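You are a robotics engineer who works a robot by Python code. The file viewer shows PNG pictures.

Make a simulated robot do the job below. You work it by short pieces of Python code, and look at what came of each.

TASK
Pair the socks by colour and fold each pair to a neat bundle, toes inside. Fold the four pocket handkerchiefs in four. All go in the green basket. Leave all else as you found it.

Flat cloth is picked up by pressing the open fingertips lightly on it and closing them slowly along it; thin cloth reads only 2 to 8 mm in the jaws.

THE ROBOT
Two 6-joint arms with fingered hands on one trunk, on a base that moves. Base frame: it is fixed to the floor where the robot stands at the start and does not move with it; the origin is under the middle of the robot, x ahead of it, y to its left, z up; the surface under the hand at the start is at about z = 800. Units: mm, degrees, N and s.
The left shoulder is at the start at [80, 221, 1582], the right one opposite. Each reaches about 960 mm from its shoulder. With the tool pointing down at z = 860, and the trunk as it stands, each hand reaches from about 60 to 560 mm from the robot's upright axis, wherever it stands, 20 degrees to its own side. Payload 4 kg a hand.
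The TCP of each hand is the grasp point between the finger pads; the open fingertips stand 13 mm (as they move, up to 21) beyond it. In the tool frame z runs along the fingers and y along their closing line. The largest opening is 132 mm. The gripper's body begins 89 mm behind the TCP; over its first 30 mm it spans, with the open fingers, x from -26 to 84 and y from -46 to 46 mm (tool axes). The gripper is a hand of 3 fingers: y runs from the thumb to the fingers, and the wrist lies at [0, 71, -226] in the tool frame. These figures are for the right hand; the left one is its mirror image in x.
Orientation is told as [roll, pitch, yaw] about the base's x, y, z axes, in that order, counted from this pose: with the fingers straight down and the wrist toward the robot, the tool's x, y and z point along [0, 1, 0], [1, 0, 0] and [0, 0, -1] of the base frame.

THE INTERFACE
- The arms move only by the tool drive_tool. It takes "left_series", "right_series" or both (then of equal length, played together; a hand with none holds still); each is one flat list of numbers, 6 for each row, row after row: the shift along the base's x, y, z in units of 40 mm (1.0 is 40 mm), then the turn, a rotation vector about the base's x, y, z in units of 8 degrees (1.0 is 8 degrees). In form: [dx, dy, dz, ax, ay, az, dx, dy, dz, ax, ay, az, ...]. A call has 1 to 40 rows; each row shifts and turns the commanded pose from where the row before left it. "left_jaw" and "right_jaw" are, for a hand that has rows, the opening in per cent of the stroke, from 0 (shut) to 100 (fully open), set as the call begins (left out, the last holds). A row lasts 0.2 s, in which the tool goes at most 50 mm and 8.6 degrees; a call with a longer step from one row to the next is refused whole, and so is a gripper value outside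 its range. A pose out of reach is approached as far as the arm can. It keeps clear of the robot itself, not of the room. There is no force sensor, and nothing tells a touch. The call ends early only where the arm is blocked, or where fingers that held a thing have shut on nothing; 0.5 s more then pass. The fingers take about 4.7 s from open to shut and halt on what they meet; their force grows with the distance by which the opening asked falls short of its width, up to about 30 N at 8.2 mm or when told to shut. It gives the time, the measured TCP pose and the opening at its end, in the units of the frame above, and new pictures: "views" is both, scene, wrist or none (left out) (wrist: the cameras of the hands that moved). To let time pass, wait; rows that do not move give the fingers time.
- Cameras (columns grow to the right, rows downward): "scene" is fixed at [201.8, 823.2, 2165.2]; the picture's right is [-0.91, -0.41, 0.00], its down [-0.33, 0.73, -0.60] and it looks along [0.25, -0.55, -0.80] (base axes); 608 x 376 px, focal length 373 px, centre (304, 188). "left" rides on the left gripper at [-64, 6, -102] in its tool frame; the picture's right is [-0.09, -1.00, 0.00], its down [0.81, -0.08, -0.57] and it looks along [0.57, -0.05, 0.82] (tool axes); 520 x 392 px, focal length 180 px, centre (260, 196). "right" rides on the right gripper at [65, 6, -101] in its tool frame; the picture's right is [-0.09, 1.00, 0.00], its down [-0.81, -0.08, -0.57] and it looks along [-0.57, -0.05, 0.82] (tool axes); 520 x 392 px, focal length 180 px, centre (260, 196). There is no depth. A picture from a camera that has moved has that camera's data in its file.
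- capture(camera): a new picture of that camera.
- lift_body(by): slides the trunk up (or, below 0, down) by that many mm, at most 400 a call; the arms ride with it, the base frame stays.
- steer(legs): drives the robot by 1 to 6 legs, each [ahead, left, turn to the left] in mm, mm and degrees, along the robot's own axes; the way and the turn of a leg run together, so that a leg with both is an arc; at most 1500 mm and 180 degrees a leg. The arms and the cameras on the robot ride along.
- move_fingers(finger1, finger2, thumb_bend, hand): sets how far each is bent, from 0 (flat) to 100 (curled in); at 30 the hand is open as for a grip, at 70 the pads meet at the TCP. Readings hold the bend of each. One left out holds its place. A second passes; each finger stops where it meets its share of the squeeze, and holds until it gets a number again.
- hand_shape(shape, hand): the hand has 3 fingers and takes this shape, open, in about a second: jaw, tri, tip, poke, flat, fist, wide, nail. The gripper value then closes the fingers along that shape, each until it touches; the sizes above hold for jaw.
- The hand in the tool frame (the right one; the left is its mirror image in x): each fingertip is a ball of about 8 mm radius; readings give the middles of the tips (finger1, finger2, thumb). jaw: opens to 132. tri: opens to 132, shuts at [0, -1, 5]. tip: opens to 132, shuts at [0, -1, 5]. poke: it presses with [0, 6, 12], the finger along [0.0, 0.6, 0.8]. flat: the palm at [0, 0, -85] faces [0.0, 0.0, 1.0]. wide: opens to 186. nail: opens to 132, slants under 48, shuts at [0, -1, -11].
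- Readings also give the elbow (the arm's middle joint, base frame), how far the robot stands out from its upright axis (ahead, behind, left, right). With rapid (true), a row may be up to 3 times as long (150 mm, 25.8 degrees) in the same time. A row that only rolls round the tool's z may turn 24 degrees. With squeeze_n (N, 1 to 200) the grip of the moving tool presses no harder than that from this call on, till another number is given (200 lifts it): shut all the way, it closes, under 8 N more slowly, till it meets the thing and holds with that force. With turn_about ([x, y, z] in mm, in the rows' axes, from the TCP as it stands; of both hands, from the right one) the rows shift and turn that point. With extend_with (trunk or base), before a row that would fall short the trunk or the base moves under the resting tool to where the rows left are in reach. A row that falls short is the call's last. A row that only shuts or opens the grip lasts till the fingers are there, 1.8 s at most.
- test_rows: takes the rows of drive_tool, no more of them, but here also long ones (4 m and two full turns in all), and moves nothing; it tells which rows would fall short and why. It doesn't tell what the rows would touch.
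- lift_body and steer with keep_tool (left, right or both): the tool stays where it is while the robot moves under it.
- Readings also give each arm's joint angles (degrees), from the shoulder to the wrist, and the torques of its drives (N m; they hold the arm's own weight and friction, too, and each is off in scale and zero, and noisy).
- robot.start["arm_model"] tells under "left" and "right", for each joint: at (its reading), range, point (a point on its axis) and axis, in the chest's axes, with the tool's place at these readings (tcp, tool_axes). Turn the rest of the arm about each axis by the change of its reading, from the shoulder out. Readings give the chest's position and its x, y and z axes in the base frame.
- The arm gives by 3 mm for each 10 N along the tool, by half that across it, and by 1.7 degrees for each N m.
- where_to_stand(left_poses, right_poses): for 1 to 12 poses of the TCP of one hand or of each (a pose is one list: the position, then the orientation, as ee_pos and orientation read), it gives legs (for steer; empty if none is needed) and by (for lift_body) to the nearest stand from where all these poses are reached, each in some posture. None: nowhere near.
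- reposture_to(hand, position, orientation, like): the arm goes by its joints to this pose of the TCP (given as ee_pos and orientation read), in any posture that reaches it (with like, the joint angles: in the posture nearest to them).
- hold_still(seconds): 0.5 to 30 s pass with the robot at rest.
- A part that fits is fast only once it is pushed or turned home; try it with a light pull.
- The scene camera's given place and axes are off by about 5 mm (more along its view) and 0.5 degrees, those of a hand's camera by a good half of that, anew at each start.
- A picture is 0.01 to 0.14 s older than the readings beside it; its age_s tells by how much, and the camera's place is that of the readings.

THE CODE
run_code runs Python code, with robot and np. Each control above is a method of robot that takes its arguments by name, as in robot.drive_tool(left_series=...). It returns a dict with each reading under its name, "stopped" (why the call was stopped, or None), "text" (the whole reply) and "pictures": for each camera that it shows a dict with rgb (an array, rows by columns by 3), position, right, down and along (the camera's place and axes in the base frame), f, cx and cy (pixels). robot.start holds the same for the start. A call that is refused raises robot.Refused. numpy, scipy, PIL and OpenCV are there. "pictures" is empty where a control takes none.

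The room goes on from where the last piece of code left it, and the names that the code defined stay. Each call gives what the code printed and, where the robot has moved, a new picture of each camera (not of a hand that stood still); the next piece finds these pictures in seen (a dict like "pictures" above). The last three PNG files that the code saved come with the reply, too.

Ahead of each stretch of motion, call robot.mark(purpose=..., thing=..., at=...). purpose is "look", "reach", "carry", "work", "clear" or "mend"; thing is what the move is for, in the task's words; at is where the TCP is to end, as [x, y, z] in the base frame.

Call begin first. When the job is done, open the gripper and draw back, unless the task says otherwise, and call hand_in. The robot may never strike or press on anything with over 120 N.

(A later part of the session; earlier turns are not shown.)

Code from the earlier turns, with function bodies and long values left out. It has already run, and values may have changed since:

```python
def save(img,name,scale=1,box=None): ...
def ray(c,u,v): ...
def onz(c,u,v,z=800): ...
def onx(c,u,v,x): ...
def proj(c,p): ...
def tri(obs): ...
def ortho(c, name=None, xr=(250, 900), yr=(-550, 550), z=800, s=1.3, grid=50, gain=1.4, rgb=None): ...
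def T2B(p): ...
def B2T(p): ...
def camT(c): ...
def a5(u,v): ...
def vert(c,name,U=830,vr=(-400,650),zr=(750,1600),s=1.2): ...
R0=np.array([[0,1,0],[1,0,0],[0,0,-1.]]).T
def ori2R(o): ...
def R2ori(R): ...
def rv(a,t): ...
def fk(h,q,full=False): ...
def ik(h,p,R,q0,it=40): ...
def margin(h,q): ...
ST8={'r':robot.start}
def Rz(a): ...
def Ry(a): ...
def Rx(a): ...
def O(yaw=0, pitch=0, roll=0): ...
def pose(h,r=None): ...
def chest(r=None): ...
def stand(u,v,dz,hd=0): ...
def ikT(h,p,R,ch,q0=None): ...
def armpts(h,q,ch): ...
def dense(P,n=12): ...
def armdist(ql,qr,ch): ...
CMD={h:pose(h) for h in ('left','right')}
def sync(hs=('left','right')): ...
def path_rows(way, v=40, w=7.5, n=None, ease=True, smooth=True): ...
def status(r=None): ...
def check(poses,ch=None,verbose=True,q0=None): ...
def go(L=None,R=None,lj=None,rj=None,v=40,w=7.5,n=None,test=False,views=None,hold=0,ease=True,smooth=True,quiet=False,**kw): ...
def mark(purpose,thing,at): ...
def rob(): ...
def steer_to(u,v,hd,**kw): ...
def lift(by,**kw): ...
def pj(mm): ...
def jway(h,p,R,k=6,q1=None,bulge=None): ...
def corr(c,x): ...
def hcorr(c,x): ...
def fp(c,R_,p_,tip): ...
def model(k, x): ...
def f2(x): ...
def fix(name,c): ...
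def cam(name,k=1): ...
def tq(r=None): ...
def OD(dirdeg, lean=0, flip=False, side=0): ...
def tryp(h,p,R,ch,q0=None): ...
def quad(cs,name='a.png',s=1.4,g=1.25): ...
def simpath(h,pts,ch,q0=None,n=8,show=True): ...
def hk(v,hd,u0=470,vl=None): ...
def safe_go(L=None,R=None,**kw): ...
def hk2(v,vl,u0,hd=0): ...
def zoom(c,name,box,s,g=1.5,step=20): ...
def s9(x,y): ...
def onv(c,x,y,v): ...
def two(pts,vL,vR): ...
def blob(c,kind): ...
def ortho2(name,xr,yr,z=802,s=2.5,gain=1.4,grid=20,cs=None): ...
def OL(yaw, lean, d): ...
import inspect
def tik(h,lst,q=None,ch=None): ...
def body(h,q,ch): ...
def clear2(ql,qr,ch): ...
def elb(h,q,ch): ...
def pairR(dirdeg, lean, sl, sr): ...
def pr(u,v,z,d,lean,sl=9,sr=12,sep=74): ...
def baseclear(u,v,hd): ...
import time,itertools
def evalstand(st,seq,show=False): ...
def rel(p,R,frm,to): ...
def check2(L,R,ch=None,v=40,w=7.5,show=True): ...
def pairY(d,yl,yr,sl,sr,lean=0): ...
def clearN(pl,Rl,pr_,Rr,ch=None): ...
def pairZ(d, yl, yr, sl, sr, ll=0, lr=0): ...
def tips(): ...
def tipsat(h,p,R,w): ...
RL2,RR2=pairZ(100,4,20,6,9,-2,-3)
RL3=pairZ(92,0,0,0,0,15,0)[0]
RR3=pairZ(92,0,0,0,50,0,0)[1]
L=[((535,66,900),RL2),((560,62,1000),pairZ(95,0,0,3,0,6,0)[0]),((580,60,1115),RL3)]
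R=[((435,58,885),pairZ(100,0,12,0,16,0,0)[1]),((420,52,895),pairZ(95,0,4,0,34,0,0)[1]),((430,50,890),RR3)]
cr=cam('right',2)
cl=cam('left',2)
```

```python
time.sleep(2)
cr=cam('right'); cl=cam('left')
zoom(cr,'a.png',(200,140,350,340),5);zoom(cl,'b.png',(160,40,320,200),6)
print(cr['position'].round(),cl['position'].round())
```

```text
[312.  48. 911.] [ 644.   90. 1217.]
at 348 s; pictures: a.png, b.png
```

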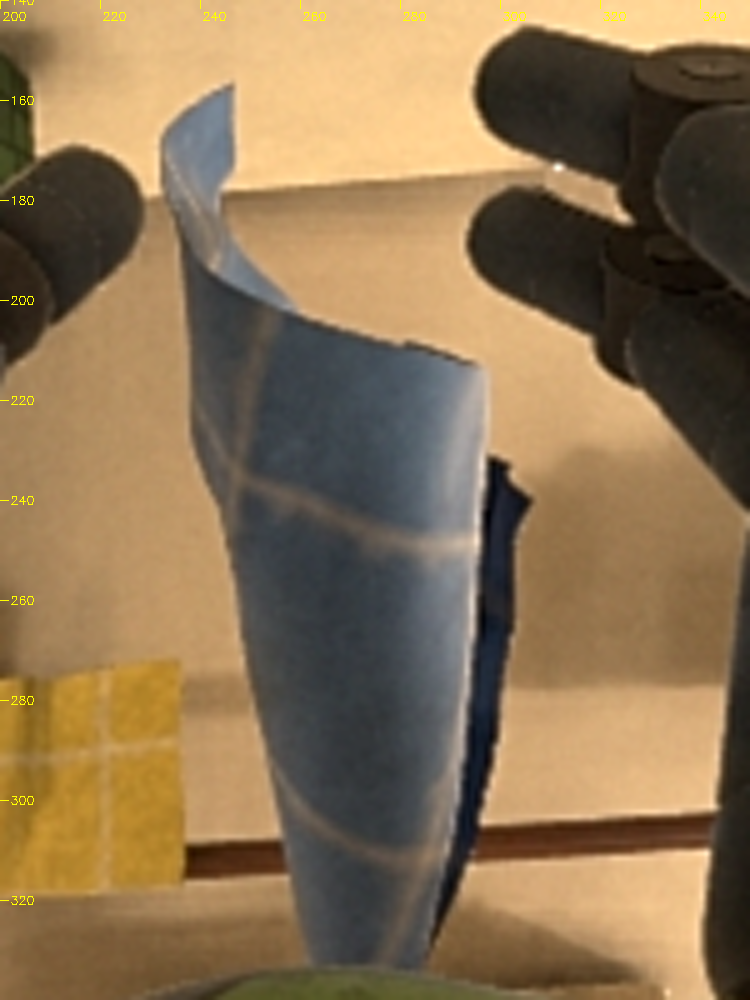

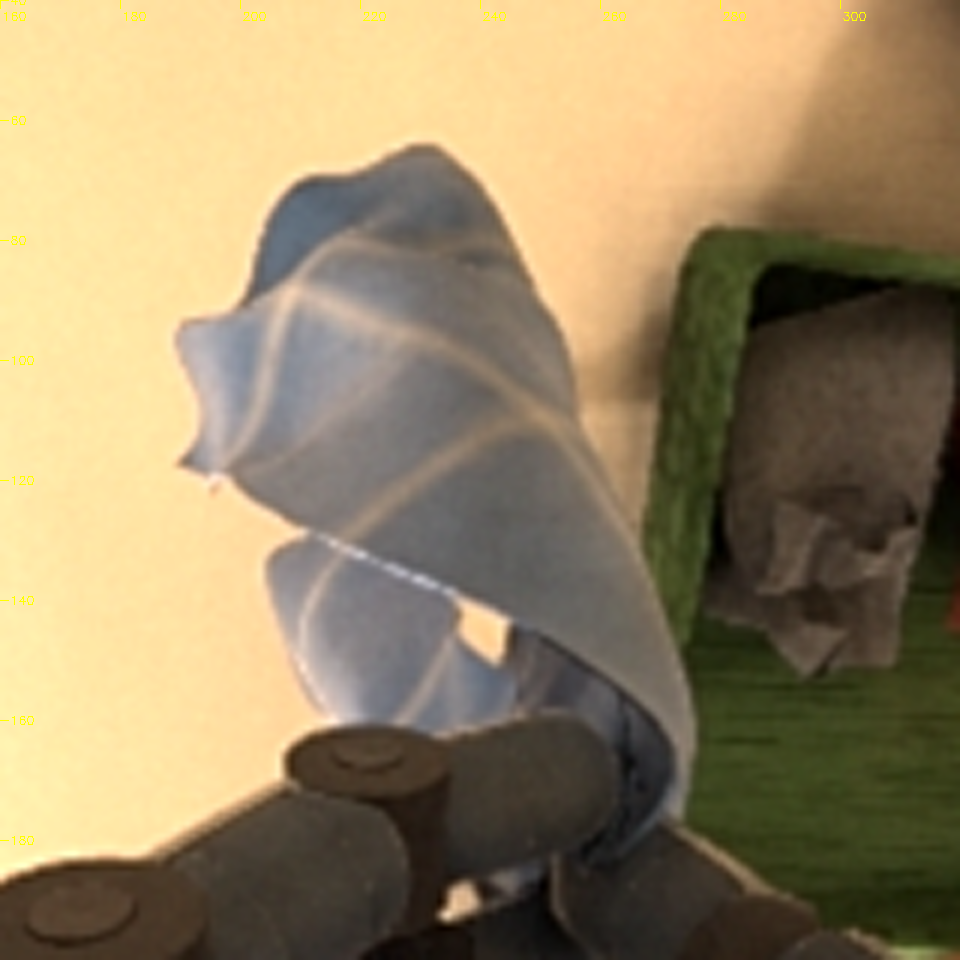

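```python
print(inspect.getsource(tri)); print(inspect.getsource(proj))
for nm,a,b in[('c2',(189.5,117),(306,240)),('c4?',(195,121.5),(281,209)),('lobe far',(190,94),(301,232)),('lobe near',(205,133),(297,213))]:
    print(nm,tri([(cl,*a),(cr,*b)]))
P=CMD['left'][0]
for nm,c,x,y in[('c2',cl,189.5,117),('c4',cl,195,121.5),('near lobe',cl,205,133)]:
    for z in(880,900,920):
        p=onz(c,x,y,z);print(nm,np.round(p),round(np.linalg.norm(p-P)),np.round(proj(cr,p)))
```

```text
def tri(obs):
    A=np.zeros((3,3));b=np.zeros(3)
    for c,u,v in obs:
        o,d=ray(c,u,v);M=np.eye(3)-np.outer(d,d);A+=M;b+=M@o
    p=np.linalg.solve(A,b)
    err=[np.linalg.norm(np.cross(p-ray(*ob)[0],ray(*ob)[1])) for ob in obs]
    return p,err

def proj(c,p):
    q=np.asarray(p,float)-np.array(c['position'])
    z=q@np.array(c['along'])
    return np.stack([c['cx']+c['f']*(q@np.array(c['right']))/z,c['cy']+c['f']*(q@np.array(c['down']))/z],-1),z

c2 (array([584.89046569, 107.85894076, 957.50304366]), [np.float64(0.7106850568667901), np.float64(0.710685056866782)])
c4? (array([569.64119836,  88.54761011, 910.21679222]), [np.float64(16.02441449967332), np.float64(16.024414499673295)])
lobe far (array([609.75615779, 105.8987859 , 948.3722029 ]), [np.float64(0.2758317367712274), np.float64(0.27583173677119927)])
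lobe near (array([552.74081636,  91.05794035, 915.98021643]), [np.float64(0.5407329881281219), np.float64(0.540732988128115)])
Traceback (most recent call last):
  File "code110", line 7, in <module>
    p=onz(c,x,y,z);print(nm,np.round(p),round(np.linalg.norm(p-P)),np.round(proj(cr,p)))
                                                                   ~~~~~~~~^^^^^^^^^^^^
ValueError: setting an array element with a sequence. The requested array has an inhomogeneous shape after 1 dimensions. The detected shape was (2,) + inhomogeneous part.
at 348 s; pictures: none, as the robot has not moved
```

```python
def OH(h,S,camup=True,hand='right'):
    # fingers heading h, S from straight down; closing line level; camera side up or down
    z=np.array([np.cos(np.radians(h))*np.sin(np.radians(S)),np.sin(np.radians(h))*np.sin(np.radians(S)),-np.cos(np.radians(S))])
    up=np.array([0,0,1.]);x=up-z*(up@z);x/=np.linalg.norm(x)
    if (hand=='right')!=camup: x=-x
    return np.c_[x,np.cross(z,x),z]
ch=chest();qL=np.array(ST8['r']['left_joint angles'],float)
for h,S,p in[(-80,70,(545,165,930)),(-70,60,(535,160,940)),(-90,60,(560,165,940)),(-100,65,(562,85,922)),(-80,65,(562,85,922))]:
    for s in ([-70,10,0,80,20,-70,100],[-70,10,0,80,-60,-70,150],[-70,10,0,80,80,-70,0]):
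        q,e=ikT('right',np.array(p,float),OH(h,S),ch,np.array(s,float));print(h,S,round(e),round(margin('right',q)),round(clear2(qL,q,ch)),q.round().astype(int).tolist())
```

```text
-80 70 193 0 -51 [-76, 44, 0, 10, -85, -72, 172]
-80 70 203 0 -67 [-76, 48, 0, 2, -87, -71, 172]
-80 70 9 0 -71 [-75, 49, 0, 2, 93, 71, 58]
-70 60 129 0 -18 [-74, 21, 0, 55, -72, -63, 172]
-70 60 129 0 -18 [-74, 21, 0, 55, -72, -63, 172]
-70 60 0 33 -11 [-74, 18, 0, 60, 108, 63, 24]
-90 60 194 0 -72 [-72, 48, 0, 10, -74, -72, 172]
-90 60 204 0 -83 [-72, 53, 0, 2, -76, -70, 172]
-90 60 12 18 -44 [-71, 42, 0, 20, 107, 74, 45]
-100 65 249 5 -9 [-65, 38, 0, 31, -75, -78, 167]
-100 65 266 1 -24 [-65, 41, 0, 27, -76, -76, 171]
-100 65 29 25 12 [-64, 37, 0, 27, 106, 78, 42]
-80 65 204 0 6 [-67, 39, 0, 15, -86, -63, 172]
-80 65 221 0 -5 [-67, 44, 0, 6, -88, -63, 172]
-80 65 0 40 42 [-66, 26, 0, 42, 100, 64, 34]
at 348 s; pictures: none, as the robot has not moved
```

```python
for P in[(560,85,922),(560,0,940),(520,-20,960),(600,-60,990)]:
  for h,S in[(-40,60),(-55,50),(-55,70),(-70,45),(-70,70),(-90,45)]:
    o=[]
    for cu,s in ((True,[-60,10,0,80,-60,-60,150]),(False,[-60,0,0,80,-70,-90,-20])):
        q,e=ikT('right',np.array(P,float),OH(h,S,cu),ch,np.array(s,float));o.append((round(e),round(margin('right',q)),q.round().astype(int).tolist()))
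    print(P,h,S,o)
```

```text
(560, 85, 922) -40 60 [(0, 0, [-57, -1, 0, 81, -56, -22, 172]), (0, 10, [-65, 22, 0, 51, -60, -105, 7])]
(560, 85, 922) -55 50 [(22, 0, [-59, 5, 0, 80, -49, -39, 172]), (0, 3, [-62, 32, 0, 40, -46, -112, 11])]
(560, 85, 922) -55 70 [(132, 0, [-66, 10, 0, 61, -89, -44, 172]), (24, 0, [-66, 32, 0, 32, -55, -115, 28])]
(560, 85, 922) -70 45 [(72, 0, [-60, 12, 0, 73, -52, -51, 172]), (25, 5, [-58, 47, 0, 15, -31, -110, 25])]
(560, 85, 922) -70 70 [(180, 0, [-68, 27, 0, 35, -90, -59, 172]), (44, 0, [-64, 34, 0, 33, -45, -115, 35])]
(560, 85, 922) -90 45 [(150, 0, [-62, 27, 0, 52, -59, -65, 172]), (35, 0, [-55, 56, 0, 2, -16, -106, 41])]
(560, 0, 940) -40 60 [(0, 39, [-44, -6, 0, 89, -21, -16, 133]), (0, 15, [-55, 13, 0, 67, -65, -100, -4])]
(560, 0, 940) -55 50 [(0, 13, [-47, 0, 0, 88, -34, -33, 159]), (0, 3, [-53, 23, 0, 59, -53, -112, -3])]
(560, 0, 940) -55 70 [(93, 0, [-54, 1, 0, 75, -84, -32, 172]), (0, 6, [-57, 28, 0, 38, -62, -109, 21])]
(560, 0, 940) -70 45 [(18, 0, [-49, 6, 0, 84, -43, -46, 172]), (17, 0, [-51, 33, 0, 45, -41, -115, 8])]
(560, 0, 940) -70 70 [(118, 0, [-58, 11, 0, 63, -84, -50, 172]), (21, 0, [-56, 33, 0, 34, -53, -115, 28])]
(560, 0, 940) -90 45 [(100, 0, [-52, 17, 0, 70, -55, -62, 172]), (39, 0, [-48, 50, 0, 14, -25, -115, 31])]
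(520, -20, 960) -40 60 [(0, 48, [-41, -13, 0, 99, -11, -18, 122]), (0, 13, [-55, 5, 0, 81, -66, -102, -9])]
(520, -20, 960) -55 50 [(0, 19, [-46, -7, 0, 99, -29, -36, 153]), (3, 0, [-52, 14, 0, 75, -56, -115, -10])]
(520, -20, 960) -55 70 [(63, 0, [-53, -7, 0, 87, -78, -32, 172]), (0, 1, [-57, 15, 0, 61, -66, -114, 11])]
(520, -20, 960) -70 45 [(0, 0, [-48, -1, 0, 95, -39, -49, 172]), (55, 0, [-50, 22, 0, 66, -46, -115, -1])]
(520, -20, 960) -70 70 [(88, 0, [-57, 2, 0, 78, -79, -50, 172]), (37, 0, [-56, 28, 0, 42, -55, -115, 24])]
(520, -20, 960) -90 45 [(76, 0, [-51, 9, 0, 84, -52, -64, 172]), (86, 0, [-47, 33, 0, 49, -30, -115, 21])]
(600, -60, 990) -40 60 [(0, 54, [-34, -2, 0, 93, 10, -23, 100]), (0, 20, [-47, 15, 0, 73, -67, -95, -15])]
(600, -60, 990) -55 50 [(0, 34, [-38, 4, 0, 92, -17, -36, 138]), (0, 5, [-46, 25, 0, 64, -57, -110, -14])]
(600, -60, 990) -55 70 [(1, 0, [-43, 2, 0, 83, -65, -24, 172]), (0, 8, [-50, 26, 0, 51, -69, -107, 8])]
(600, -60, 990) -70 45 [(0, 11, [-41, 10, 0, 87, -31, -47, 161]), (18, 0, [-44, 35, 0, 49, -47, -115, -3])]
(600, -60, 990) -70 70 [(60, 0, [-48, 10, 0, 73, -76, -42, 172]), (5, 5, [-49, 49, 0, 9, -55, -110, 32])]
(600, -60, 990) -90 45 [(52, 0, [-44, 19, 0, 75, -48, -60, 172]), (13, 0, [-42, 49, 0, 25, -31, -115, 21])]
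at 348 s; pictures: none, as the robot has not moved
```

```python
RL4=pairZ(112,0,0,0,0,15,0)[0]
L=[((588,35,1122),pairZ(102,0,0,0,0,15,0)[0]),((595,10,1130),RL4)]
R=[((460,72,915),OH(-18,56,False)),((505,78,940),OH(-38,62,False))]
check2(L,R,v=20)
mark('mend','blue handkerchief',(505,78,940))
safe_go(L=L,R=R,v=18,w=6)
time.sleep(2);robot.hold_still(seconds=2.0);time.sleep(1)
cr=cam('right'); cl=cam('left')
save(cr['rgb'],'c.png',2)
zoom(cl,'b.png',(160,40,320,200),6)
print(cr['position'].round(),cl['position'].round())
```

```text
rows 7 err 0.2 margin 6 clear 5 {'left': [-10, 6, 0, 124, 19, -78, 161], 'right': [-68, 10, 0, 70, -63, -109, 2]}
t 350.4 stopped None
  left [ 593.8    8.4 1131.1] err [-1.2 -1.6  1.1] rot err 0.1 w 0.0 bend [72.0, 72.0, 73.0] q [-8, 6, 0, 125, 22, -79, 160]
  right [503.8  77.  939.3] err [-1.2 -1.  -0.7] rot err 0.2 w 44.5 bend [57.0, 57.0, 56.0] q [-69, 12, 0, 67, -63, -110, 3]
[413. 154. 936.] [ 645.   61. 1231.]
at 353 s; pictures: scene, right, left, c.png, b.png
```

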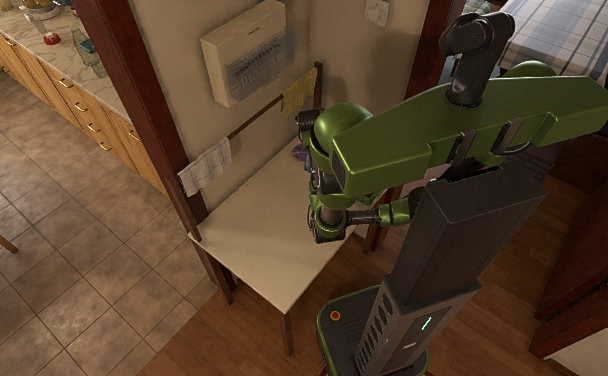

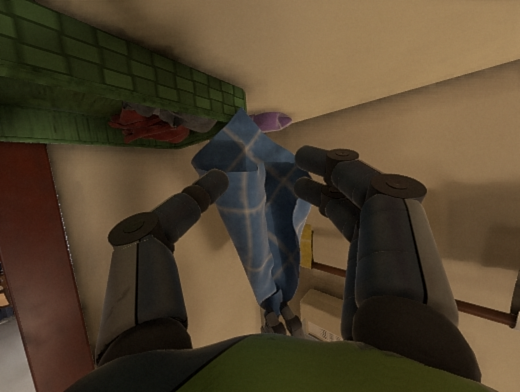

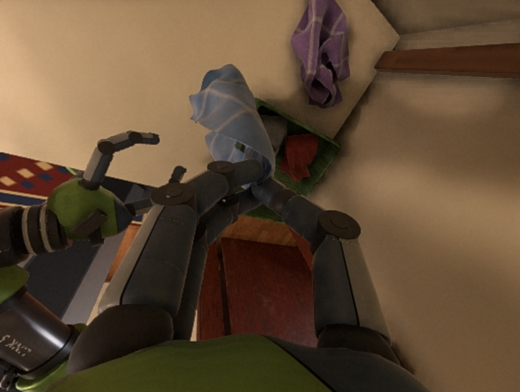

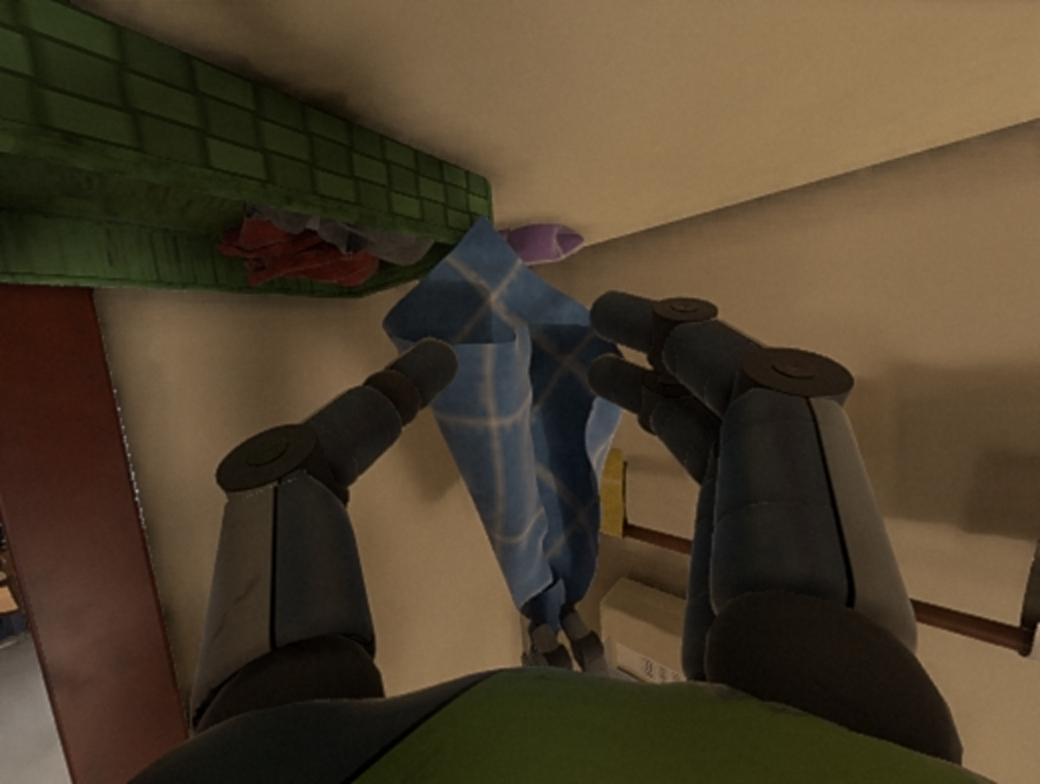

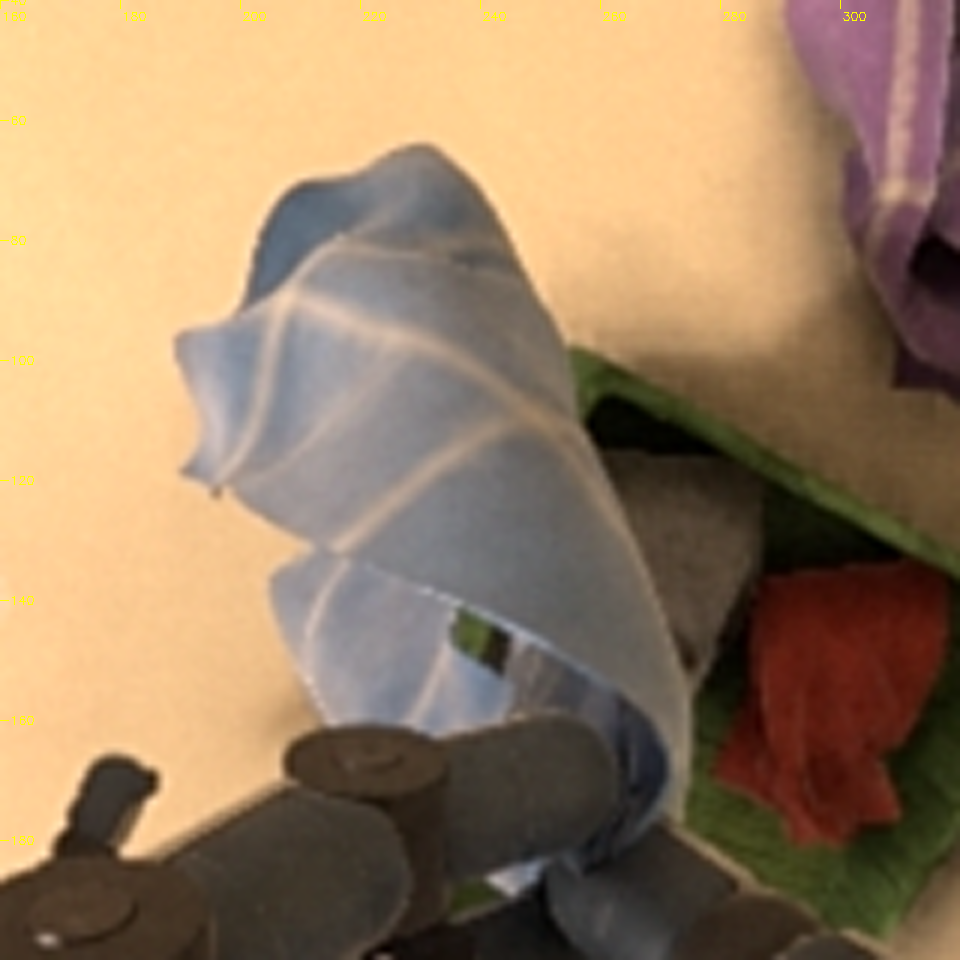

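```python
zoom(cr,'a.png',(180,100,330,320),5,g=1.9)
def show_z(c1,x,y,c2,zs):
    for z in zs:
        p=onz(c1,x,y,z);print(np.round(p),round(np.linalg.norm(p-pose('left')[0])),np.round(proj(c2,p)[0]))
show_z(cl,205,136,cr,(920,930,940))
def along(c,x,y,c2,ds):
    o,d=ray(c,x,y)
    for s in ds:
        p=o+d*s;print(s,np.round(p),round(np.linalg.norm(p-pose('left')[0])),np.round(proj(c2,p)[0]))
along(cr,257,158,cl,(190,200,210,220,230,240))
```

```text
[552.  28. 920.] 216 [253. 159.]
[555.  29. 930.] 206 [257. 169.]
[558.  30. 940.] 196 [260. 178.]
190 [556.  30. 919.] 217 [205. 133.]
200 [563.  24. 918.] 216 [210. 130.]
210 [571.  17. 917.] 215 [215. 127.]
220 [579.  10. 916.] 216 [221. 124.]
230 [586.   4. 915.] 216 [226. 121.]
240 [594.  -3. 914.] 217 [231. 119.]
at 353 s; pictures: a.png
```

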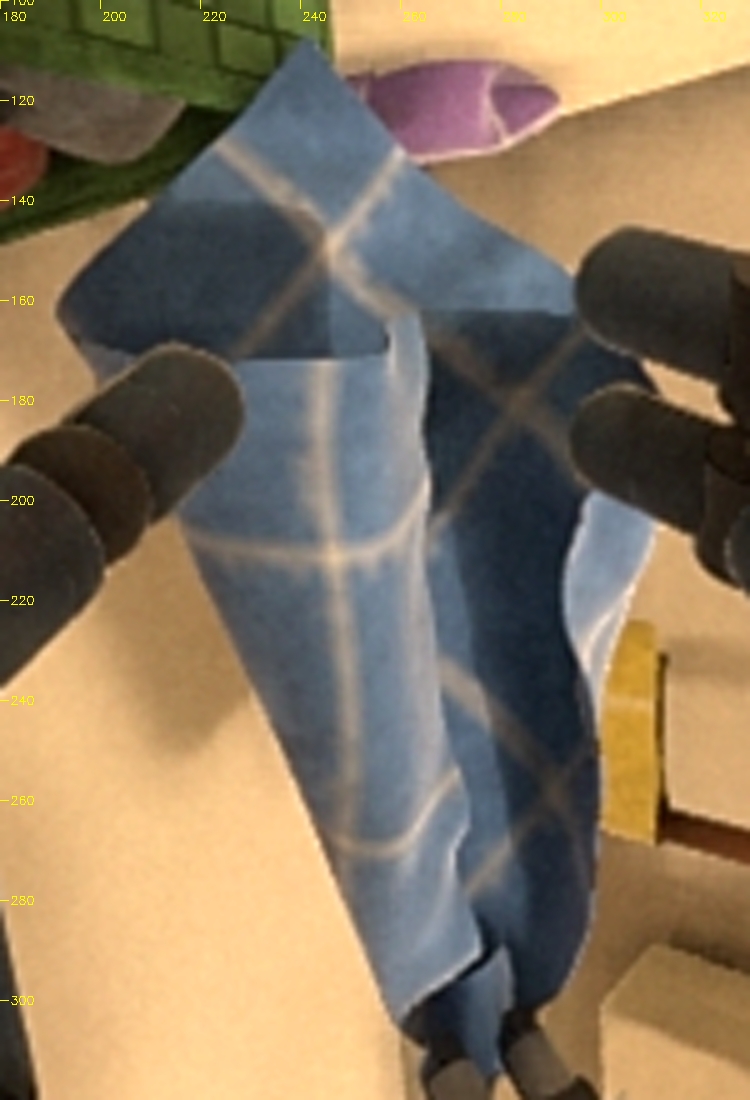

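```python
def spinway(p0,p1,y0,y1,l0,l1,k):
    return [(np.array(p0)+(np.array(p1)-np.array(p0))*s,Rz(y0+(y1-y0)*s)@Ry(l0+(l1-l0)*s)@R0) for s in np.linspace(0,1,k+1)[1:]]
qL=np.array(ST8['r']['left_joint angles'],float);qR=np.array(ST8['r']['right_joint angles'],float)
for P in[(590,90,1130),(640,90,1130),(640,60,1110)]:
  for l1 in(15,0,-15):
    w=spinway((595,10,1130),P,112,-100,15,l1,8)+spinway(P,(P[0],P[1]+100,1090),-100,-178,l1,30,3)
    print(P,l1);simpath('left',[CMD['left']]+w,ch,qL,n=4)
```

```text
(590, 90, 1130) 15
    left err 501 marg 0 maxstep 164 [[-8, 6, 125, 22, -79, 160], [-2, 11, 118, 44, -92, 138], [1, 17, 109, 59, -109, 121], [1, 25, 98, 67, -115, 107], [0, 33, 88, 70, -115, 92], [0, 41, 81, 63, -115, 71], [3, 46, 89, 57, -115, 47], [-24, 38, 84, -70, -115, -78], [-25, 28, 95, -75, -115, -99], [-26, 14, 109, -74, -115, -111], [-27, -1, 123, -69, -101, -119], [-22, -19, 134, -58, -71, -126]]
(590, 90, 1130) 0
    left err 543 marg 0 maxstep 178 [[-8, 6, 125, 22, -79, 160], [-3, 12, 118, 42, -93, 139], [-1, 18, 110, 55, -110, 122], [-1, 24, 101, 62, -115, 107], [-2, 31, 94, 63, -115, 90], [-1, 36, 94, 58, -115, 68], [4, 40, 106, 58, -115, 45], [-27, 30, 119, -87, -115, -89], [-20, 24, 107, -60, -115, -94], [-22, 14, 113, -64, -115, -112], [-25, 0, 124, -64, -103, -122], [-22, -19, 134, -58, -71, -126]]
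(590, 90, 1130) -15
    left err 482 marg 0 maxstep 55 [[-8, 6, 125, 22, -79, 160], [-4, 12, 118, 40, -94, 139], [-3, 19, 110, 51, -112, 122], [-4, 24, 103, 55, -115, 106], [-4, 29, 101, 55, -115, 87], [-3, 31, 107, 49, -115, 62], [4, 31, 128, 49, -115, 33], [-19, 25, 117, -45, -115, -62], [-13, 20, 118, -40, -115, -85], [-17, 14, 117, -53, -115, -111], [-22, 1, 125, -58, -105, -124], [-22, -19, 134, -58, -71, -126]]
(640, 90, 1130) 15
    left err 660 marg 0 maxstep 118 [[-8, 6, 125, 22, -79, 160], [-2, 11, 118, 44, -92, 138], [2, 19, 107, 59, -109, 120], [2, 27, 95, 67, -115, 105], [2, 36, 83, 67, -115, 88], [2, 44, 76, 55, -115, 62], [8, 49, 94, 60, -115, 43], [-19, 40, 78, -64, -115, -74], [-19, 31, 89, -71, -115, -96], [-20, 18, 104, -71, -115, -111], [-20, 3, 118, -65, -96, -121], [-13, -14, 130, -52, -66, -132]]
(640, 90, 1130) 0
    left err 575 marg 0 maxstep 66 [[-8, 6, 125, 22, -79, 160], [-3, 12, 117, 42, -93, 138], [0, 19, 108, 55, -110, 121], [0, 27, 98, 61, -115, 105], [0, 34, 90, 60, -115, 86], [1, 39, 90, 51, -115, 60], [8, 41, 113, 55, -115, 37], [-17, 34, 95, -54, -115, -70], [-14, 28, 100, -55, -115, -92], [-16, 18, 108, -61, -115, -112], [-18, 4, 119, -60, -98, -124], [-13, -14, 130, -52, -66, -132]]
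(640, 90, 1130) -15
    left err 430 marg 0 maxstep 64 [[-8, 6, 125, 22, -79, 160], [-4, 13, 117, 40, -94, 139], [-2, 20, 108, 51, -112, 121], [-2, 26, 100, 55, -115, 104], [-2, 31, 97, 52, -115, 83], [-1, 34, 103, 43, -115, 54], [-18, 31, 133, -35, -115, -29], [-13, 28, 109, -39, -115, -61], [-8, 24, 110, -36, -115, -85], [-12, 18, 110, -51, -115, -112], [-15, 5, 120, -55, -100, -126], [-13, -14, 130, -52, -66, -132]]
(640, 60, 1110) 15
    left err 546 marg 0 maxstep 40 [[-8, 6, 125, 22, -79, 160], [-2, 12, 117, 44, -91, 137], [1, 19, 106, 58, -108, 120], [1, 27, 93, 65, -115, 104], [0, 36, 80, 64, -115, 85], [-1, 44, 73, 49, -115, 57], [-11, 45, 118, -6, -115, -7], [-20, 42, 73, -54, -115, -63], [-21, 33, 82, -65, -115, -88], [-22, 20, 97, -70, -115, -106], [-23, 6, 113, -66, -97, -119], [-17, -11, 127, -54, -69, -130]]
(640, 60, 1110) 0
    left err 462 marg 0 maxstep 54 [[-8, 6, 125, 22, -79, 160], [-3, 12, 117, 42, -92, 138], [-1, 20, 106, 55, -109, 120], [-1, 27, 96, 60, -115, 103], [-2, 34, 87, 57, -115, 83], [-2, 39, 87, 45, -115, 55], [-17, 37, 121, -26, -115, -22], [-18, 35, 90, -46, -115, -60], [-16, 29, 94, -51, -115, -84], [-18, 20, 102, -60, -115, -107], [-21, 7, 115, -61, -99, -121], [-17, -11, 127, -54, -69, -130]]
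(640, 60, 1110) -15
    left err 349 marg 0 maxstep 23 [[-8, 6, 125, 22, -79, 160], [-4, 13, 116, 40, -94, 139], [-2, 20, 107, 51, -111, 121], [-3, 26, 98, 54, -115, 103], [-4, 31, 94, 49, -115, 81], [-4, 33, 99, 36, -115, 50], [-14, 31, 115, -13, -115, -12], [-14, 28, 104, -32, -115, -52], [-10, 25, 104, -33, -115, -78], [-14, 20, 105, -49, -115, -107], [-18, 8, 115, -56, -101, -123], [-17, -11, 127, -54, -69, -130]]
at 353 s; pictures: none, as the robot has not moved
```

```python
cr=cam('right'); cl=cam('left')
zoom(cr,'a.png',(260,170,340,270),9,g=1.9,step=10);zoom(cl,'b.png',(175,80,235,140),12,step=10)
print(tri([(cl,190,118.3),(cr,296.5,199)]),tri([(cl,189,97),(cr,311,204)]),tri([(cl,196,122),(cr,293,220)]))
```

```text
(array([580.67676466,  58.10060741, 965.02247696]), [np.float64(0.8669454937265424), np.float64(0.8669454937265433)]) (array([605.26901944,  64.19628735, 974.34991485]), [np.float64(0.5689295323602217), np.float64(0.5689295323602835)]) (array([584.91801575,  50.47784463, 989.69202055]), [np.float64(0.176897463254171), np.float64(0.17689746325422373)])
at 353 s; pictures: a.png, b.png
```

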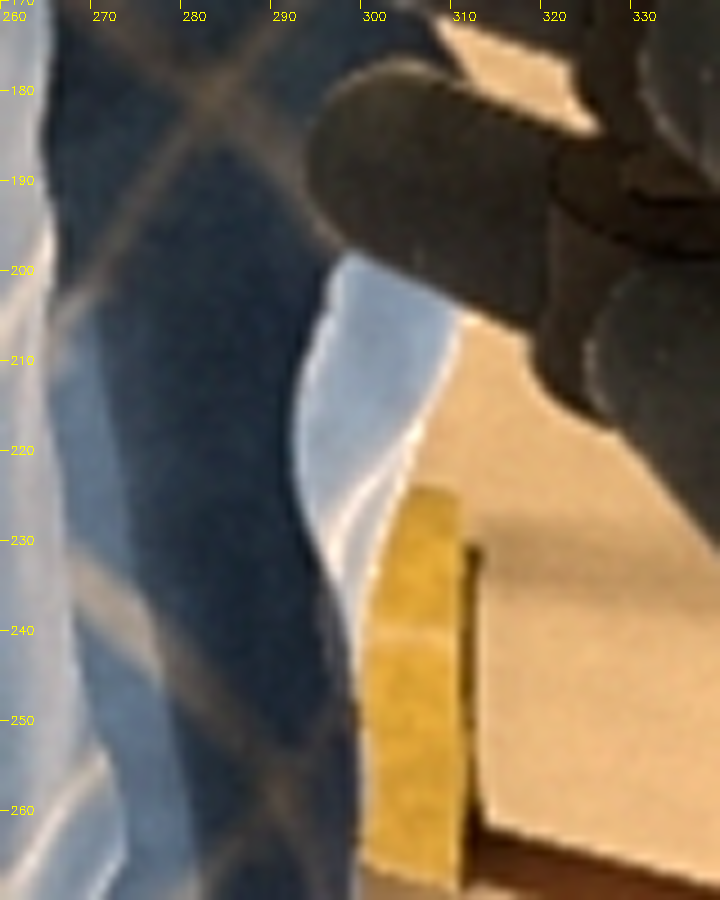

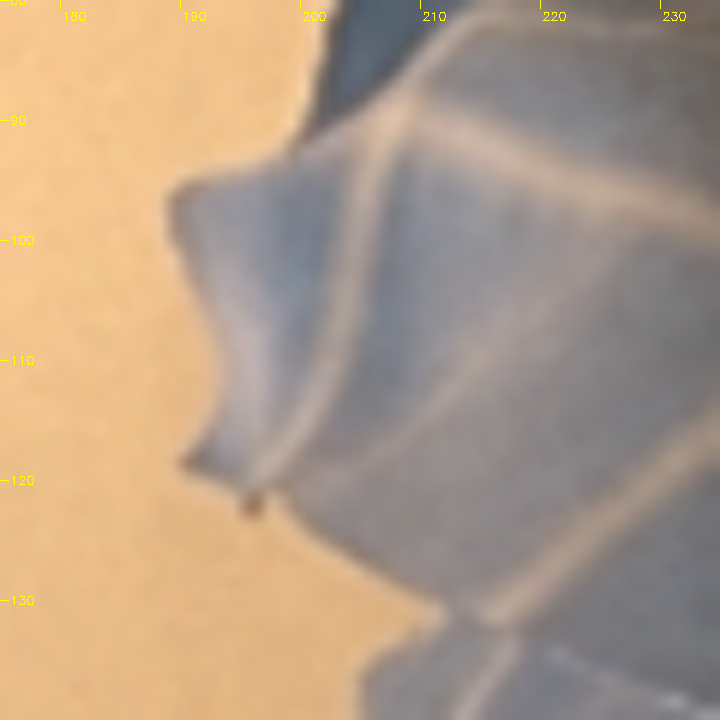

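```python
Rg=OH(-33,66,False);g=np.array([593,63,981.])
R=[(g-Rg[:,2]*52+[0,3,-12],Rg),(g-Rg[:,2]*20+[0,2,0],Rg),(g+[1,1,0],Rg)]
check2(None,R,v=16)
for p,Rm in R: print(clearN(*CMD['left'],p,Rm))
```

```text
rows 9 err 0.2 margin 5 clear -10 {'left': [-8, 6, 0, 125, 22, -79, 160], 'right': [-61, 17, 0, 65, -70, -100, -3]}
[(('up', 'wrist'), -7), (('fore', 'wrist'), -4), (('up', 'fore'), -1), (('fore', 'fore'), 3)]
[(('fore', 'wrist'), 14), (('fore', 'fore'), 14), (('up', 'fore'), 19), (('up', 'wrist'), 20)]
[(('fore', 'fore'), 26), (('fore', 'wrist'), 31), (('up', 'fore'), 35), (('up', 'wrist'), 41)]
at 353 s; pictures: none, as the robot has not moved
```

```python
for h,S in[(-33,80),(-30,78),(-28,84),(-30,88)]:
    Rg=OH(h,S,False)
    R=[((528,90,958),OH(h-3,(S+62)/2,False)),(g-Rg[:,2]*42+[0,4,0],Rg),(g-Rg[:,2]*20+[0,2,0],Rg),(g+[1,1,0],Rg)]
    check2(None,R,v=16)
```

```text
rows 9 err 0.3 margin 6 clear 8 {'left': [-8, 6, 0, 125, 22, -79, 160], 'right': [-63, 19, 0, 52, -79, -99, 15]}
rows 9 err 0.2 margin 7 clear 8 {'left': [-8, 6, 0, 125, 22, -79, 160], 'right': [-63, 16, 0, 58, -79, -96, 10]}
rows 9 err 0.1 margin 7 clear 9 {'left': [-8, 6, 0, 125, 22, -79, 160], 'right': [-63, 17, 0, 53, -83, -95, 18]}
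rows 9 err 0.1 margin 7 clear 9 {'left': [-8, 6, 0, 125, 22, -79, 160], 'right': [-63, 20, 0, 45, -85, -98, 25]}
at 353 s; pictures: none, as the robot has not moved
```

```python
Rg=OH(-30,78,False)
mark('mend','blue handkerchief',tuple(g))
R=[((528,90,958),OH(-33,70,False)),(g-Rg[:,2]*42+[0,4,0],Rg),(g-Rg[:,2]*30+[0,3,0],Rg)]
safe_go(R=R,rj=pj(26),v=16)
time.sleep(1)
cr=cam('right'); cl=cam('left')
zoom(cr,'a.png',(180,110,340,290),5,g=1.9,step=10);zoom(cl,'b.png',(150,70,250,180),8,step=10)
tips()
```

```text
t 354.9 stopped None
  left [ 593.9    8.4 1131. ] err [-1.1 -1.6  1. ] rot err 0.1 w 0.0 bend [72.0, 72.0, 73.0] q [-8, 6, 0, 125, 22, -79, 160]
  right [566.5  79.  986.7] err [-1.1 -1.7 -0.5] rot err 0.3 w 24.3 bend [62.0, 62.0, 63.0] q [-67, 15, 0, 60, -78, -101, 10]
left [[-12.2, 4.2, 3.8], [11.6, 1.9, 4.4], [-0.2, -4.6, 2.1]] [[604.1, 15.8, 1126.2], [582.9, 4.7, 1126.3], [596.0, 3.8, 1130.2]]
right [[11.2, 21.0, 4.5], [-11.5, 19.9, 6.0], [-0.4, -22.0, 3.9]] [[578.8, 96.1, 974.7], [583.6, 92.2, 996.7], [558.9, 58.0, 986.4]]
at 355 s; pictures: scene, right, a.png, b.png
```

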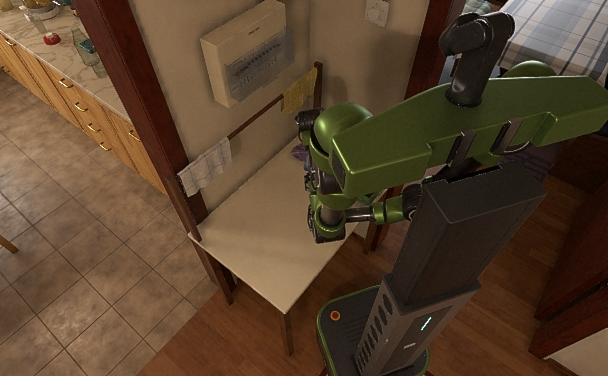

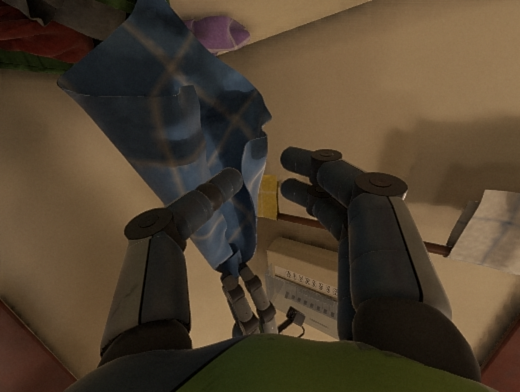

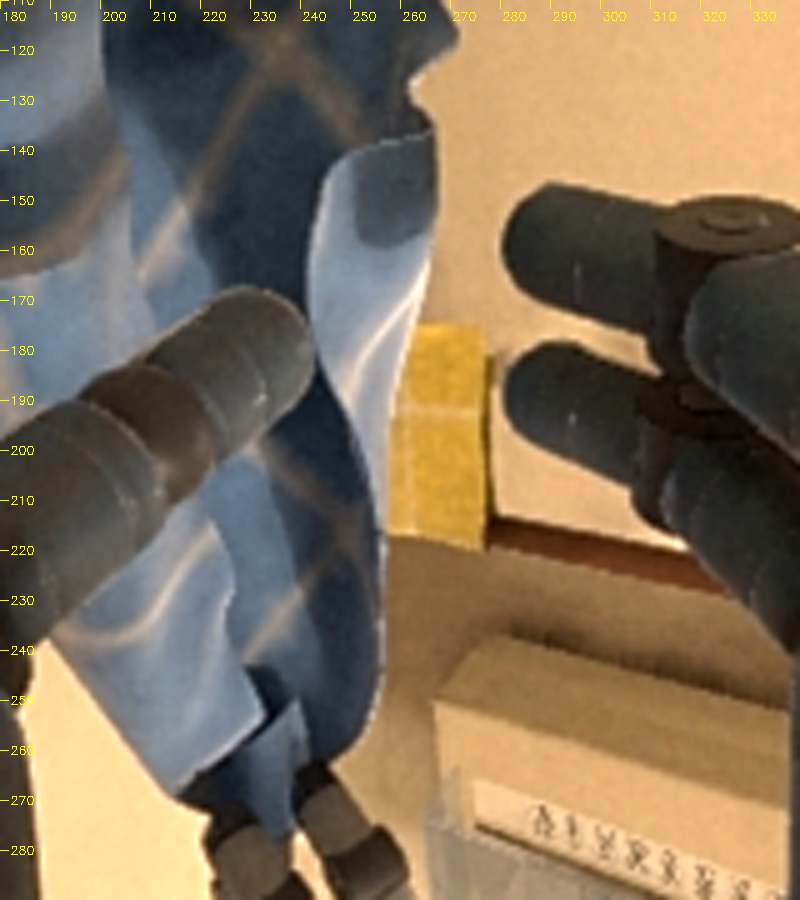

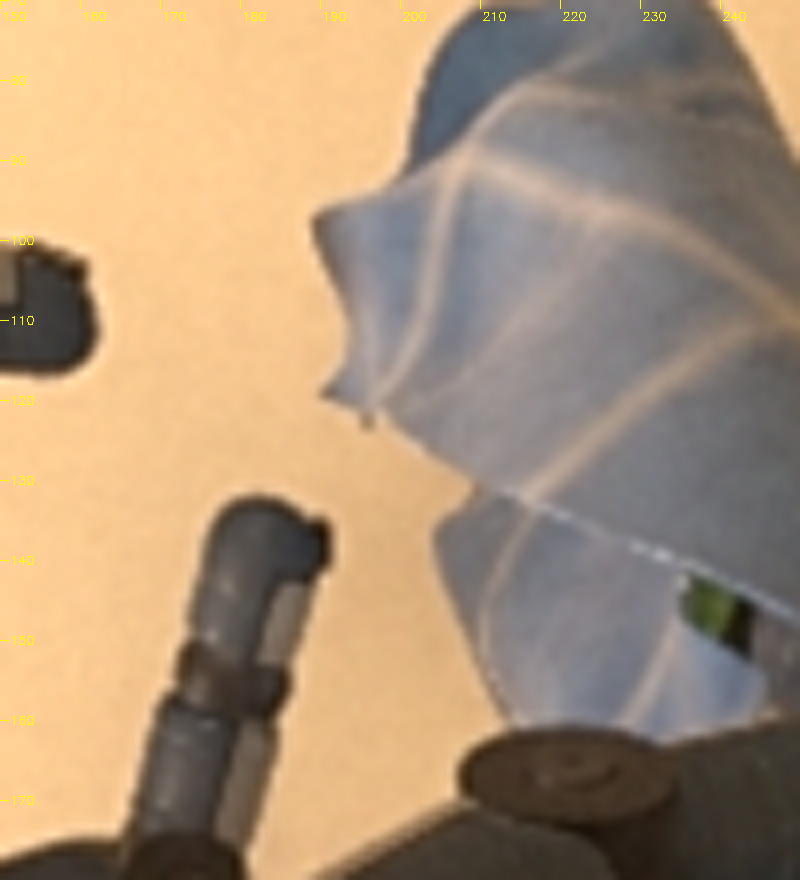

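```python
pts=[tri([(cl,190,119.3),(cr,246,143)]),tri([(cl,189,97.5),(cr,266,136.5)]),tri([(cl,196,123),(cr,242,168)])]
p,Rm=pose('right')
for q,e in pts: print(q.round(1),np.round(e,1),((q-p)@Rm).round(1))
```

```text
[580.4  58.5 965.4] [2. 2.] [ 16.4 -10.8  26.2]
[603.4  64.7 963.3] [0. 0.] [14.8  6.  43.1]
[583.4  50.5 985.1] [1.1 1.1] [ -4.2 -16.3  28.6]
at 355 s; pictures: none, as the robot has not moved
```

```python
p0=CMD['right'][0].copy()
R=[(p0+Rg@np.array([0,-8,6.]),Rg),(p0+Rg@np.array([0,-8,37.]),Rg)]
safe_go(R=R,rj=pj(30),v=12,quiet=True)
cr=cam('right'); zoom(cr,'a.png',(180,110,340,290),5,g=1.9,step=10)
go(R=[(None,None)],rj=0,hold=5)
cr=cam('right'); cl=cam('left')
zoom(cr,'b.png',(180,110,340,290),5,g=1.9,step=10);zoom(cl,'c.png',(150,70,250,180),8,step=10)
tips()
```

```text
t 359.2 stopped None
  left [ 593.8    8.5 1131. ] err [-1.2 -1.5  1. ] rot err 0.1 w 0.0 bend [72.0, 72.0, 73.0] q [-8, 6, 0, 125, 22, -79, 160]
  right [593.9  54.3 979.2] err [-1.  -1.3 -0.3] rot err 0.2 w 0.0 bend [71.0, 71.0, 70.0] q [-63, 18, 0, 54, -79, -96, 12]
left [[-12.2, 4.2, 3.8], [11.6, 1.9, 4.4], [-0.2, -4.6, 2.1]] [[604.0, 15.9, 1126.2], [582.8, 4.8, 1126.3], [595.8, 3.9, 1130.2]]
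right [[12.2, 4.0, 4.8], [-12.2, 3.8, 6.7], [-0.1, -3.0, 4.0]] [[597.8, 56.7, 966.3], [603.7, 53.1, 989.8], [595.9, 49.7, 978.5]]
at 359 s; pictures: scene, right, a.png, b.png, c.png
```

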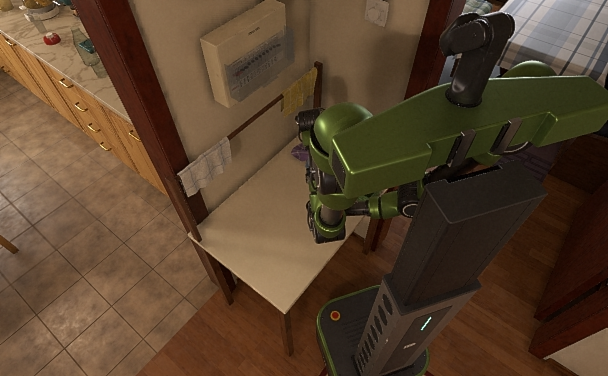

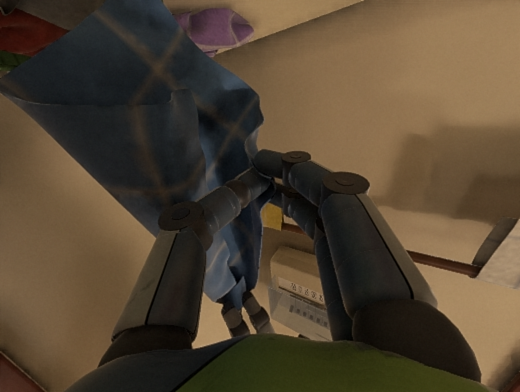

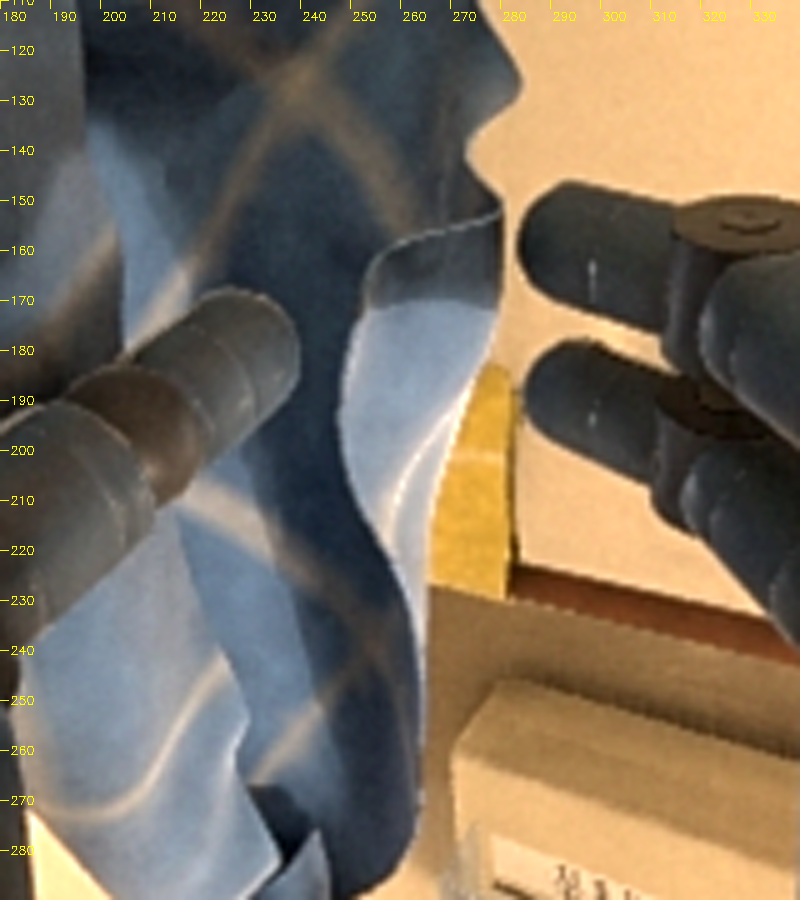

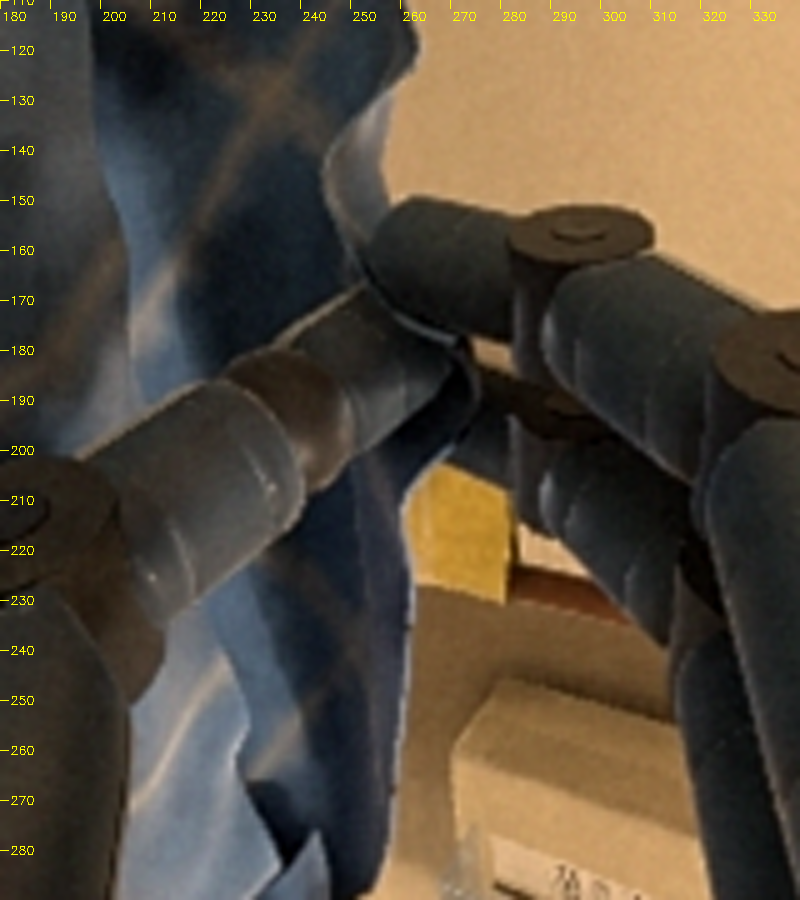

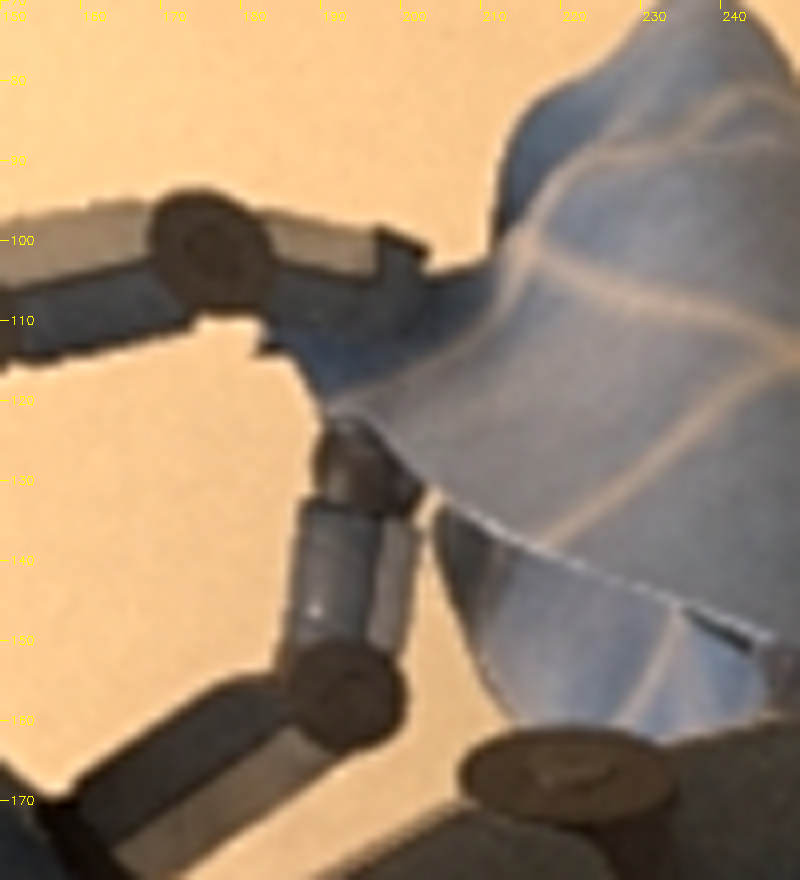

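```python
RL5=pairZ(116,0,0,0,0,18,0)[0]
L=[((605,0,1118),pairZ(114,0,0,0,0,16,0)[0]),((618,5,1090),RL5),((625,20,1055),RL5)]
R=[((545,68,985),OH(-27,68,False)),((495,72,1010),OH(-22,55,False)),((465,70,1045),OH(-15,42,False))]
for a,b in zip(L,R): print(np.linalg.norm(np.array(a[0])-b[0]).round(),clearN(np.array(a[0],float),a[1],np.array(b[0],float),b[1]))
check2(L,R,v=20)
```

```text
161.0 [(('up', 'wrist'), 9), (('fore', 'wrist'), 11), (('up', 'fore'), 23), (('fore', 'fore'), 25)]
161.0 [(('fore', 'wrist'), -16), (('fore', 'fore'), -2), (('up', 'wrist'), 11), (('up', 'fore'), 25)]
168.0 [(('fore', 'wrist'), 17), (('fore', 'fore'), 31), (('fore', 'flange'), 58), (('up', 'wrist'), 60)]
rows 9 err 0.3 margin 10 clear -16 {'left': [-6, 1, 0, 115, 22, -62, 155], 'right': [-62, -5, 0, 115, -58, -105, -49]}
at 359 s; pictures: none, as the robot has not moved
```

```python
L=[((610,0,1122),pairZ(114,0,0,0,0,16,0)[0]),((628,8,1095),RL5),((640,20,1050),RL5)]
R=[((552,52,985),OH(-22,70,False)),((503,42,1005),OH(-10,56,False)),((473,35,1045),OH(0,42,False))]
for a,b in zip(L,R): print(np.linalg.norm(np.array(a[0])-b[0]).round(),clearN(np.array(a[0],float),a[1],np.array(b[0],float),b[1]))
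check2(L,R,v=20)
```

```text
158.0 [(('up', 'wrist'), 29), (('fore', 'wrist'), 33), (('up', 'fore'), 43), (('fore', 'fore'), 47)]
158.0 [(('fore', 'wrist'), 50), (('fore', 'fore'), 64), (('up', 'wrist'), 68), (('up', 'fore'), 82)]
168.0 [(('fore', 'wrist'), 85), (('fore', 'fore'), 99), (('fing', 'tcp'), 112), (('fore', 'flange'), 116)]
rows 9 err 0.3 margin 10 clear 29 {'left': [-5, 2, 0, 113, 24, -62, 154], 'right': [-52, -11, 0, 121, -51, -85, -63]}
at 359 s; pictures: none, as the robot has not moved
```

```python
mark('mend','blue handkerchief',(473,35,1045))
safe_go(L=L,R=R,v=18)
time.sleep(2)
cr=cam('right'); cl=cam('left'); cs=cam('scene')
save(cr['rgb'],'a.png',2);save(cl['rgb'],'b.png',2)
```

```text
t 362.0 stopped None
  left [ 632.6   17.7 1050.2] err [-7.4 -2.3  0.2] rot err 1.0 w 0.0 bend [71.0, 72.0, 73.0] q [-3, 1, 0, 114, 26, -62, 152]
  right [ 476.9   33.1 1046. ] err [ 3.9 -1.9  1. ] rot err 0.6 w 0.0 bend [72.0, 70.0, 70.0] q [-53, -9, 0, 119, -52, -86, -62]
at 363 s; pictures: scene, right, left, a.png, b.png
```

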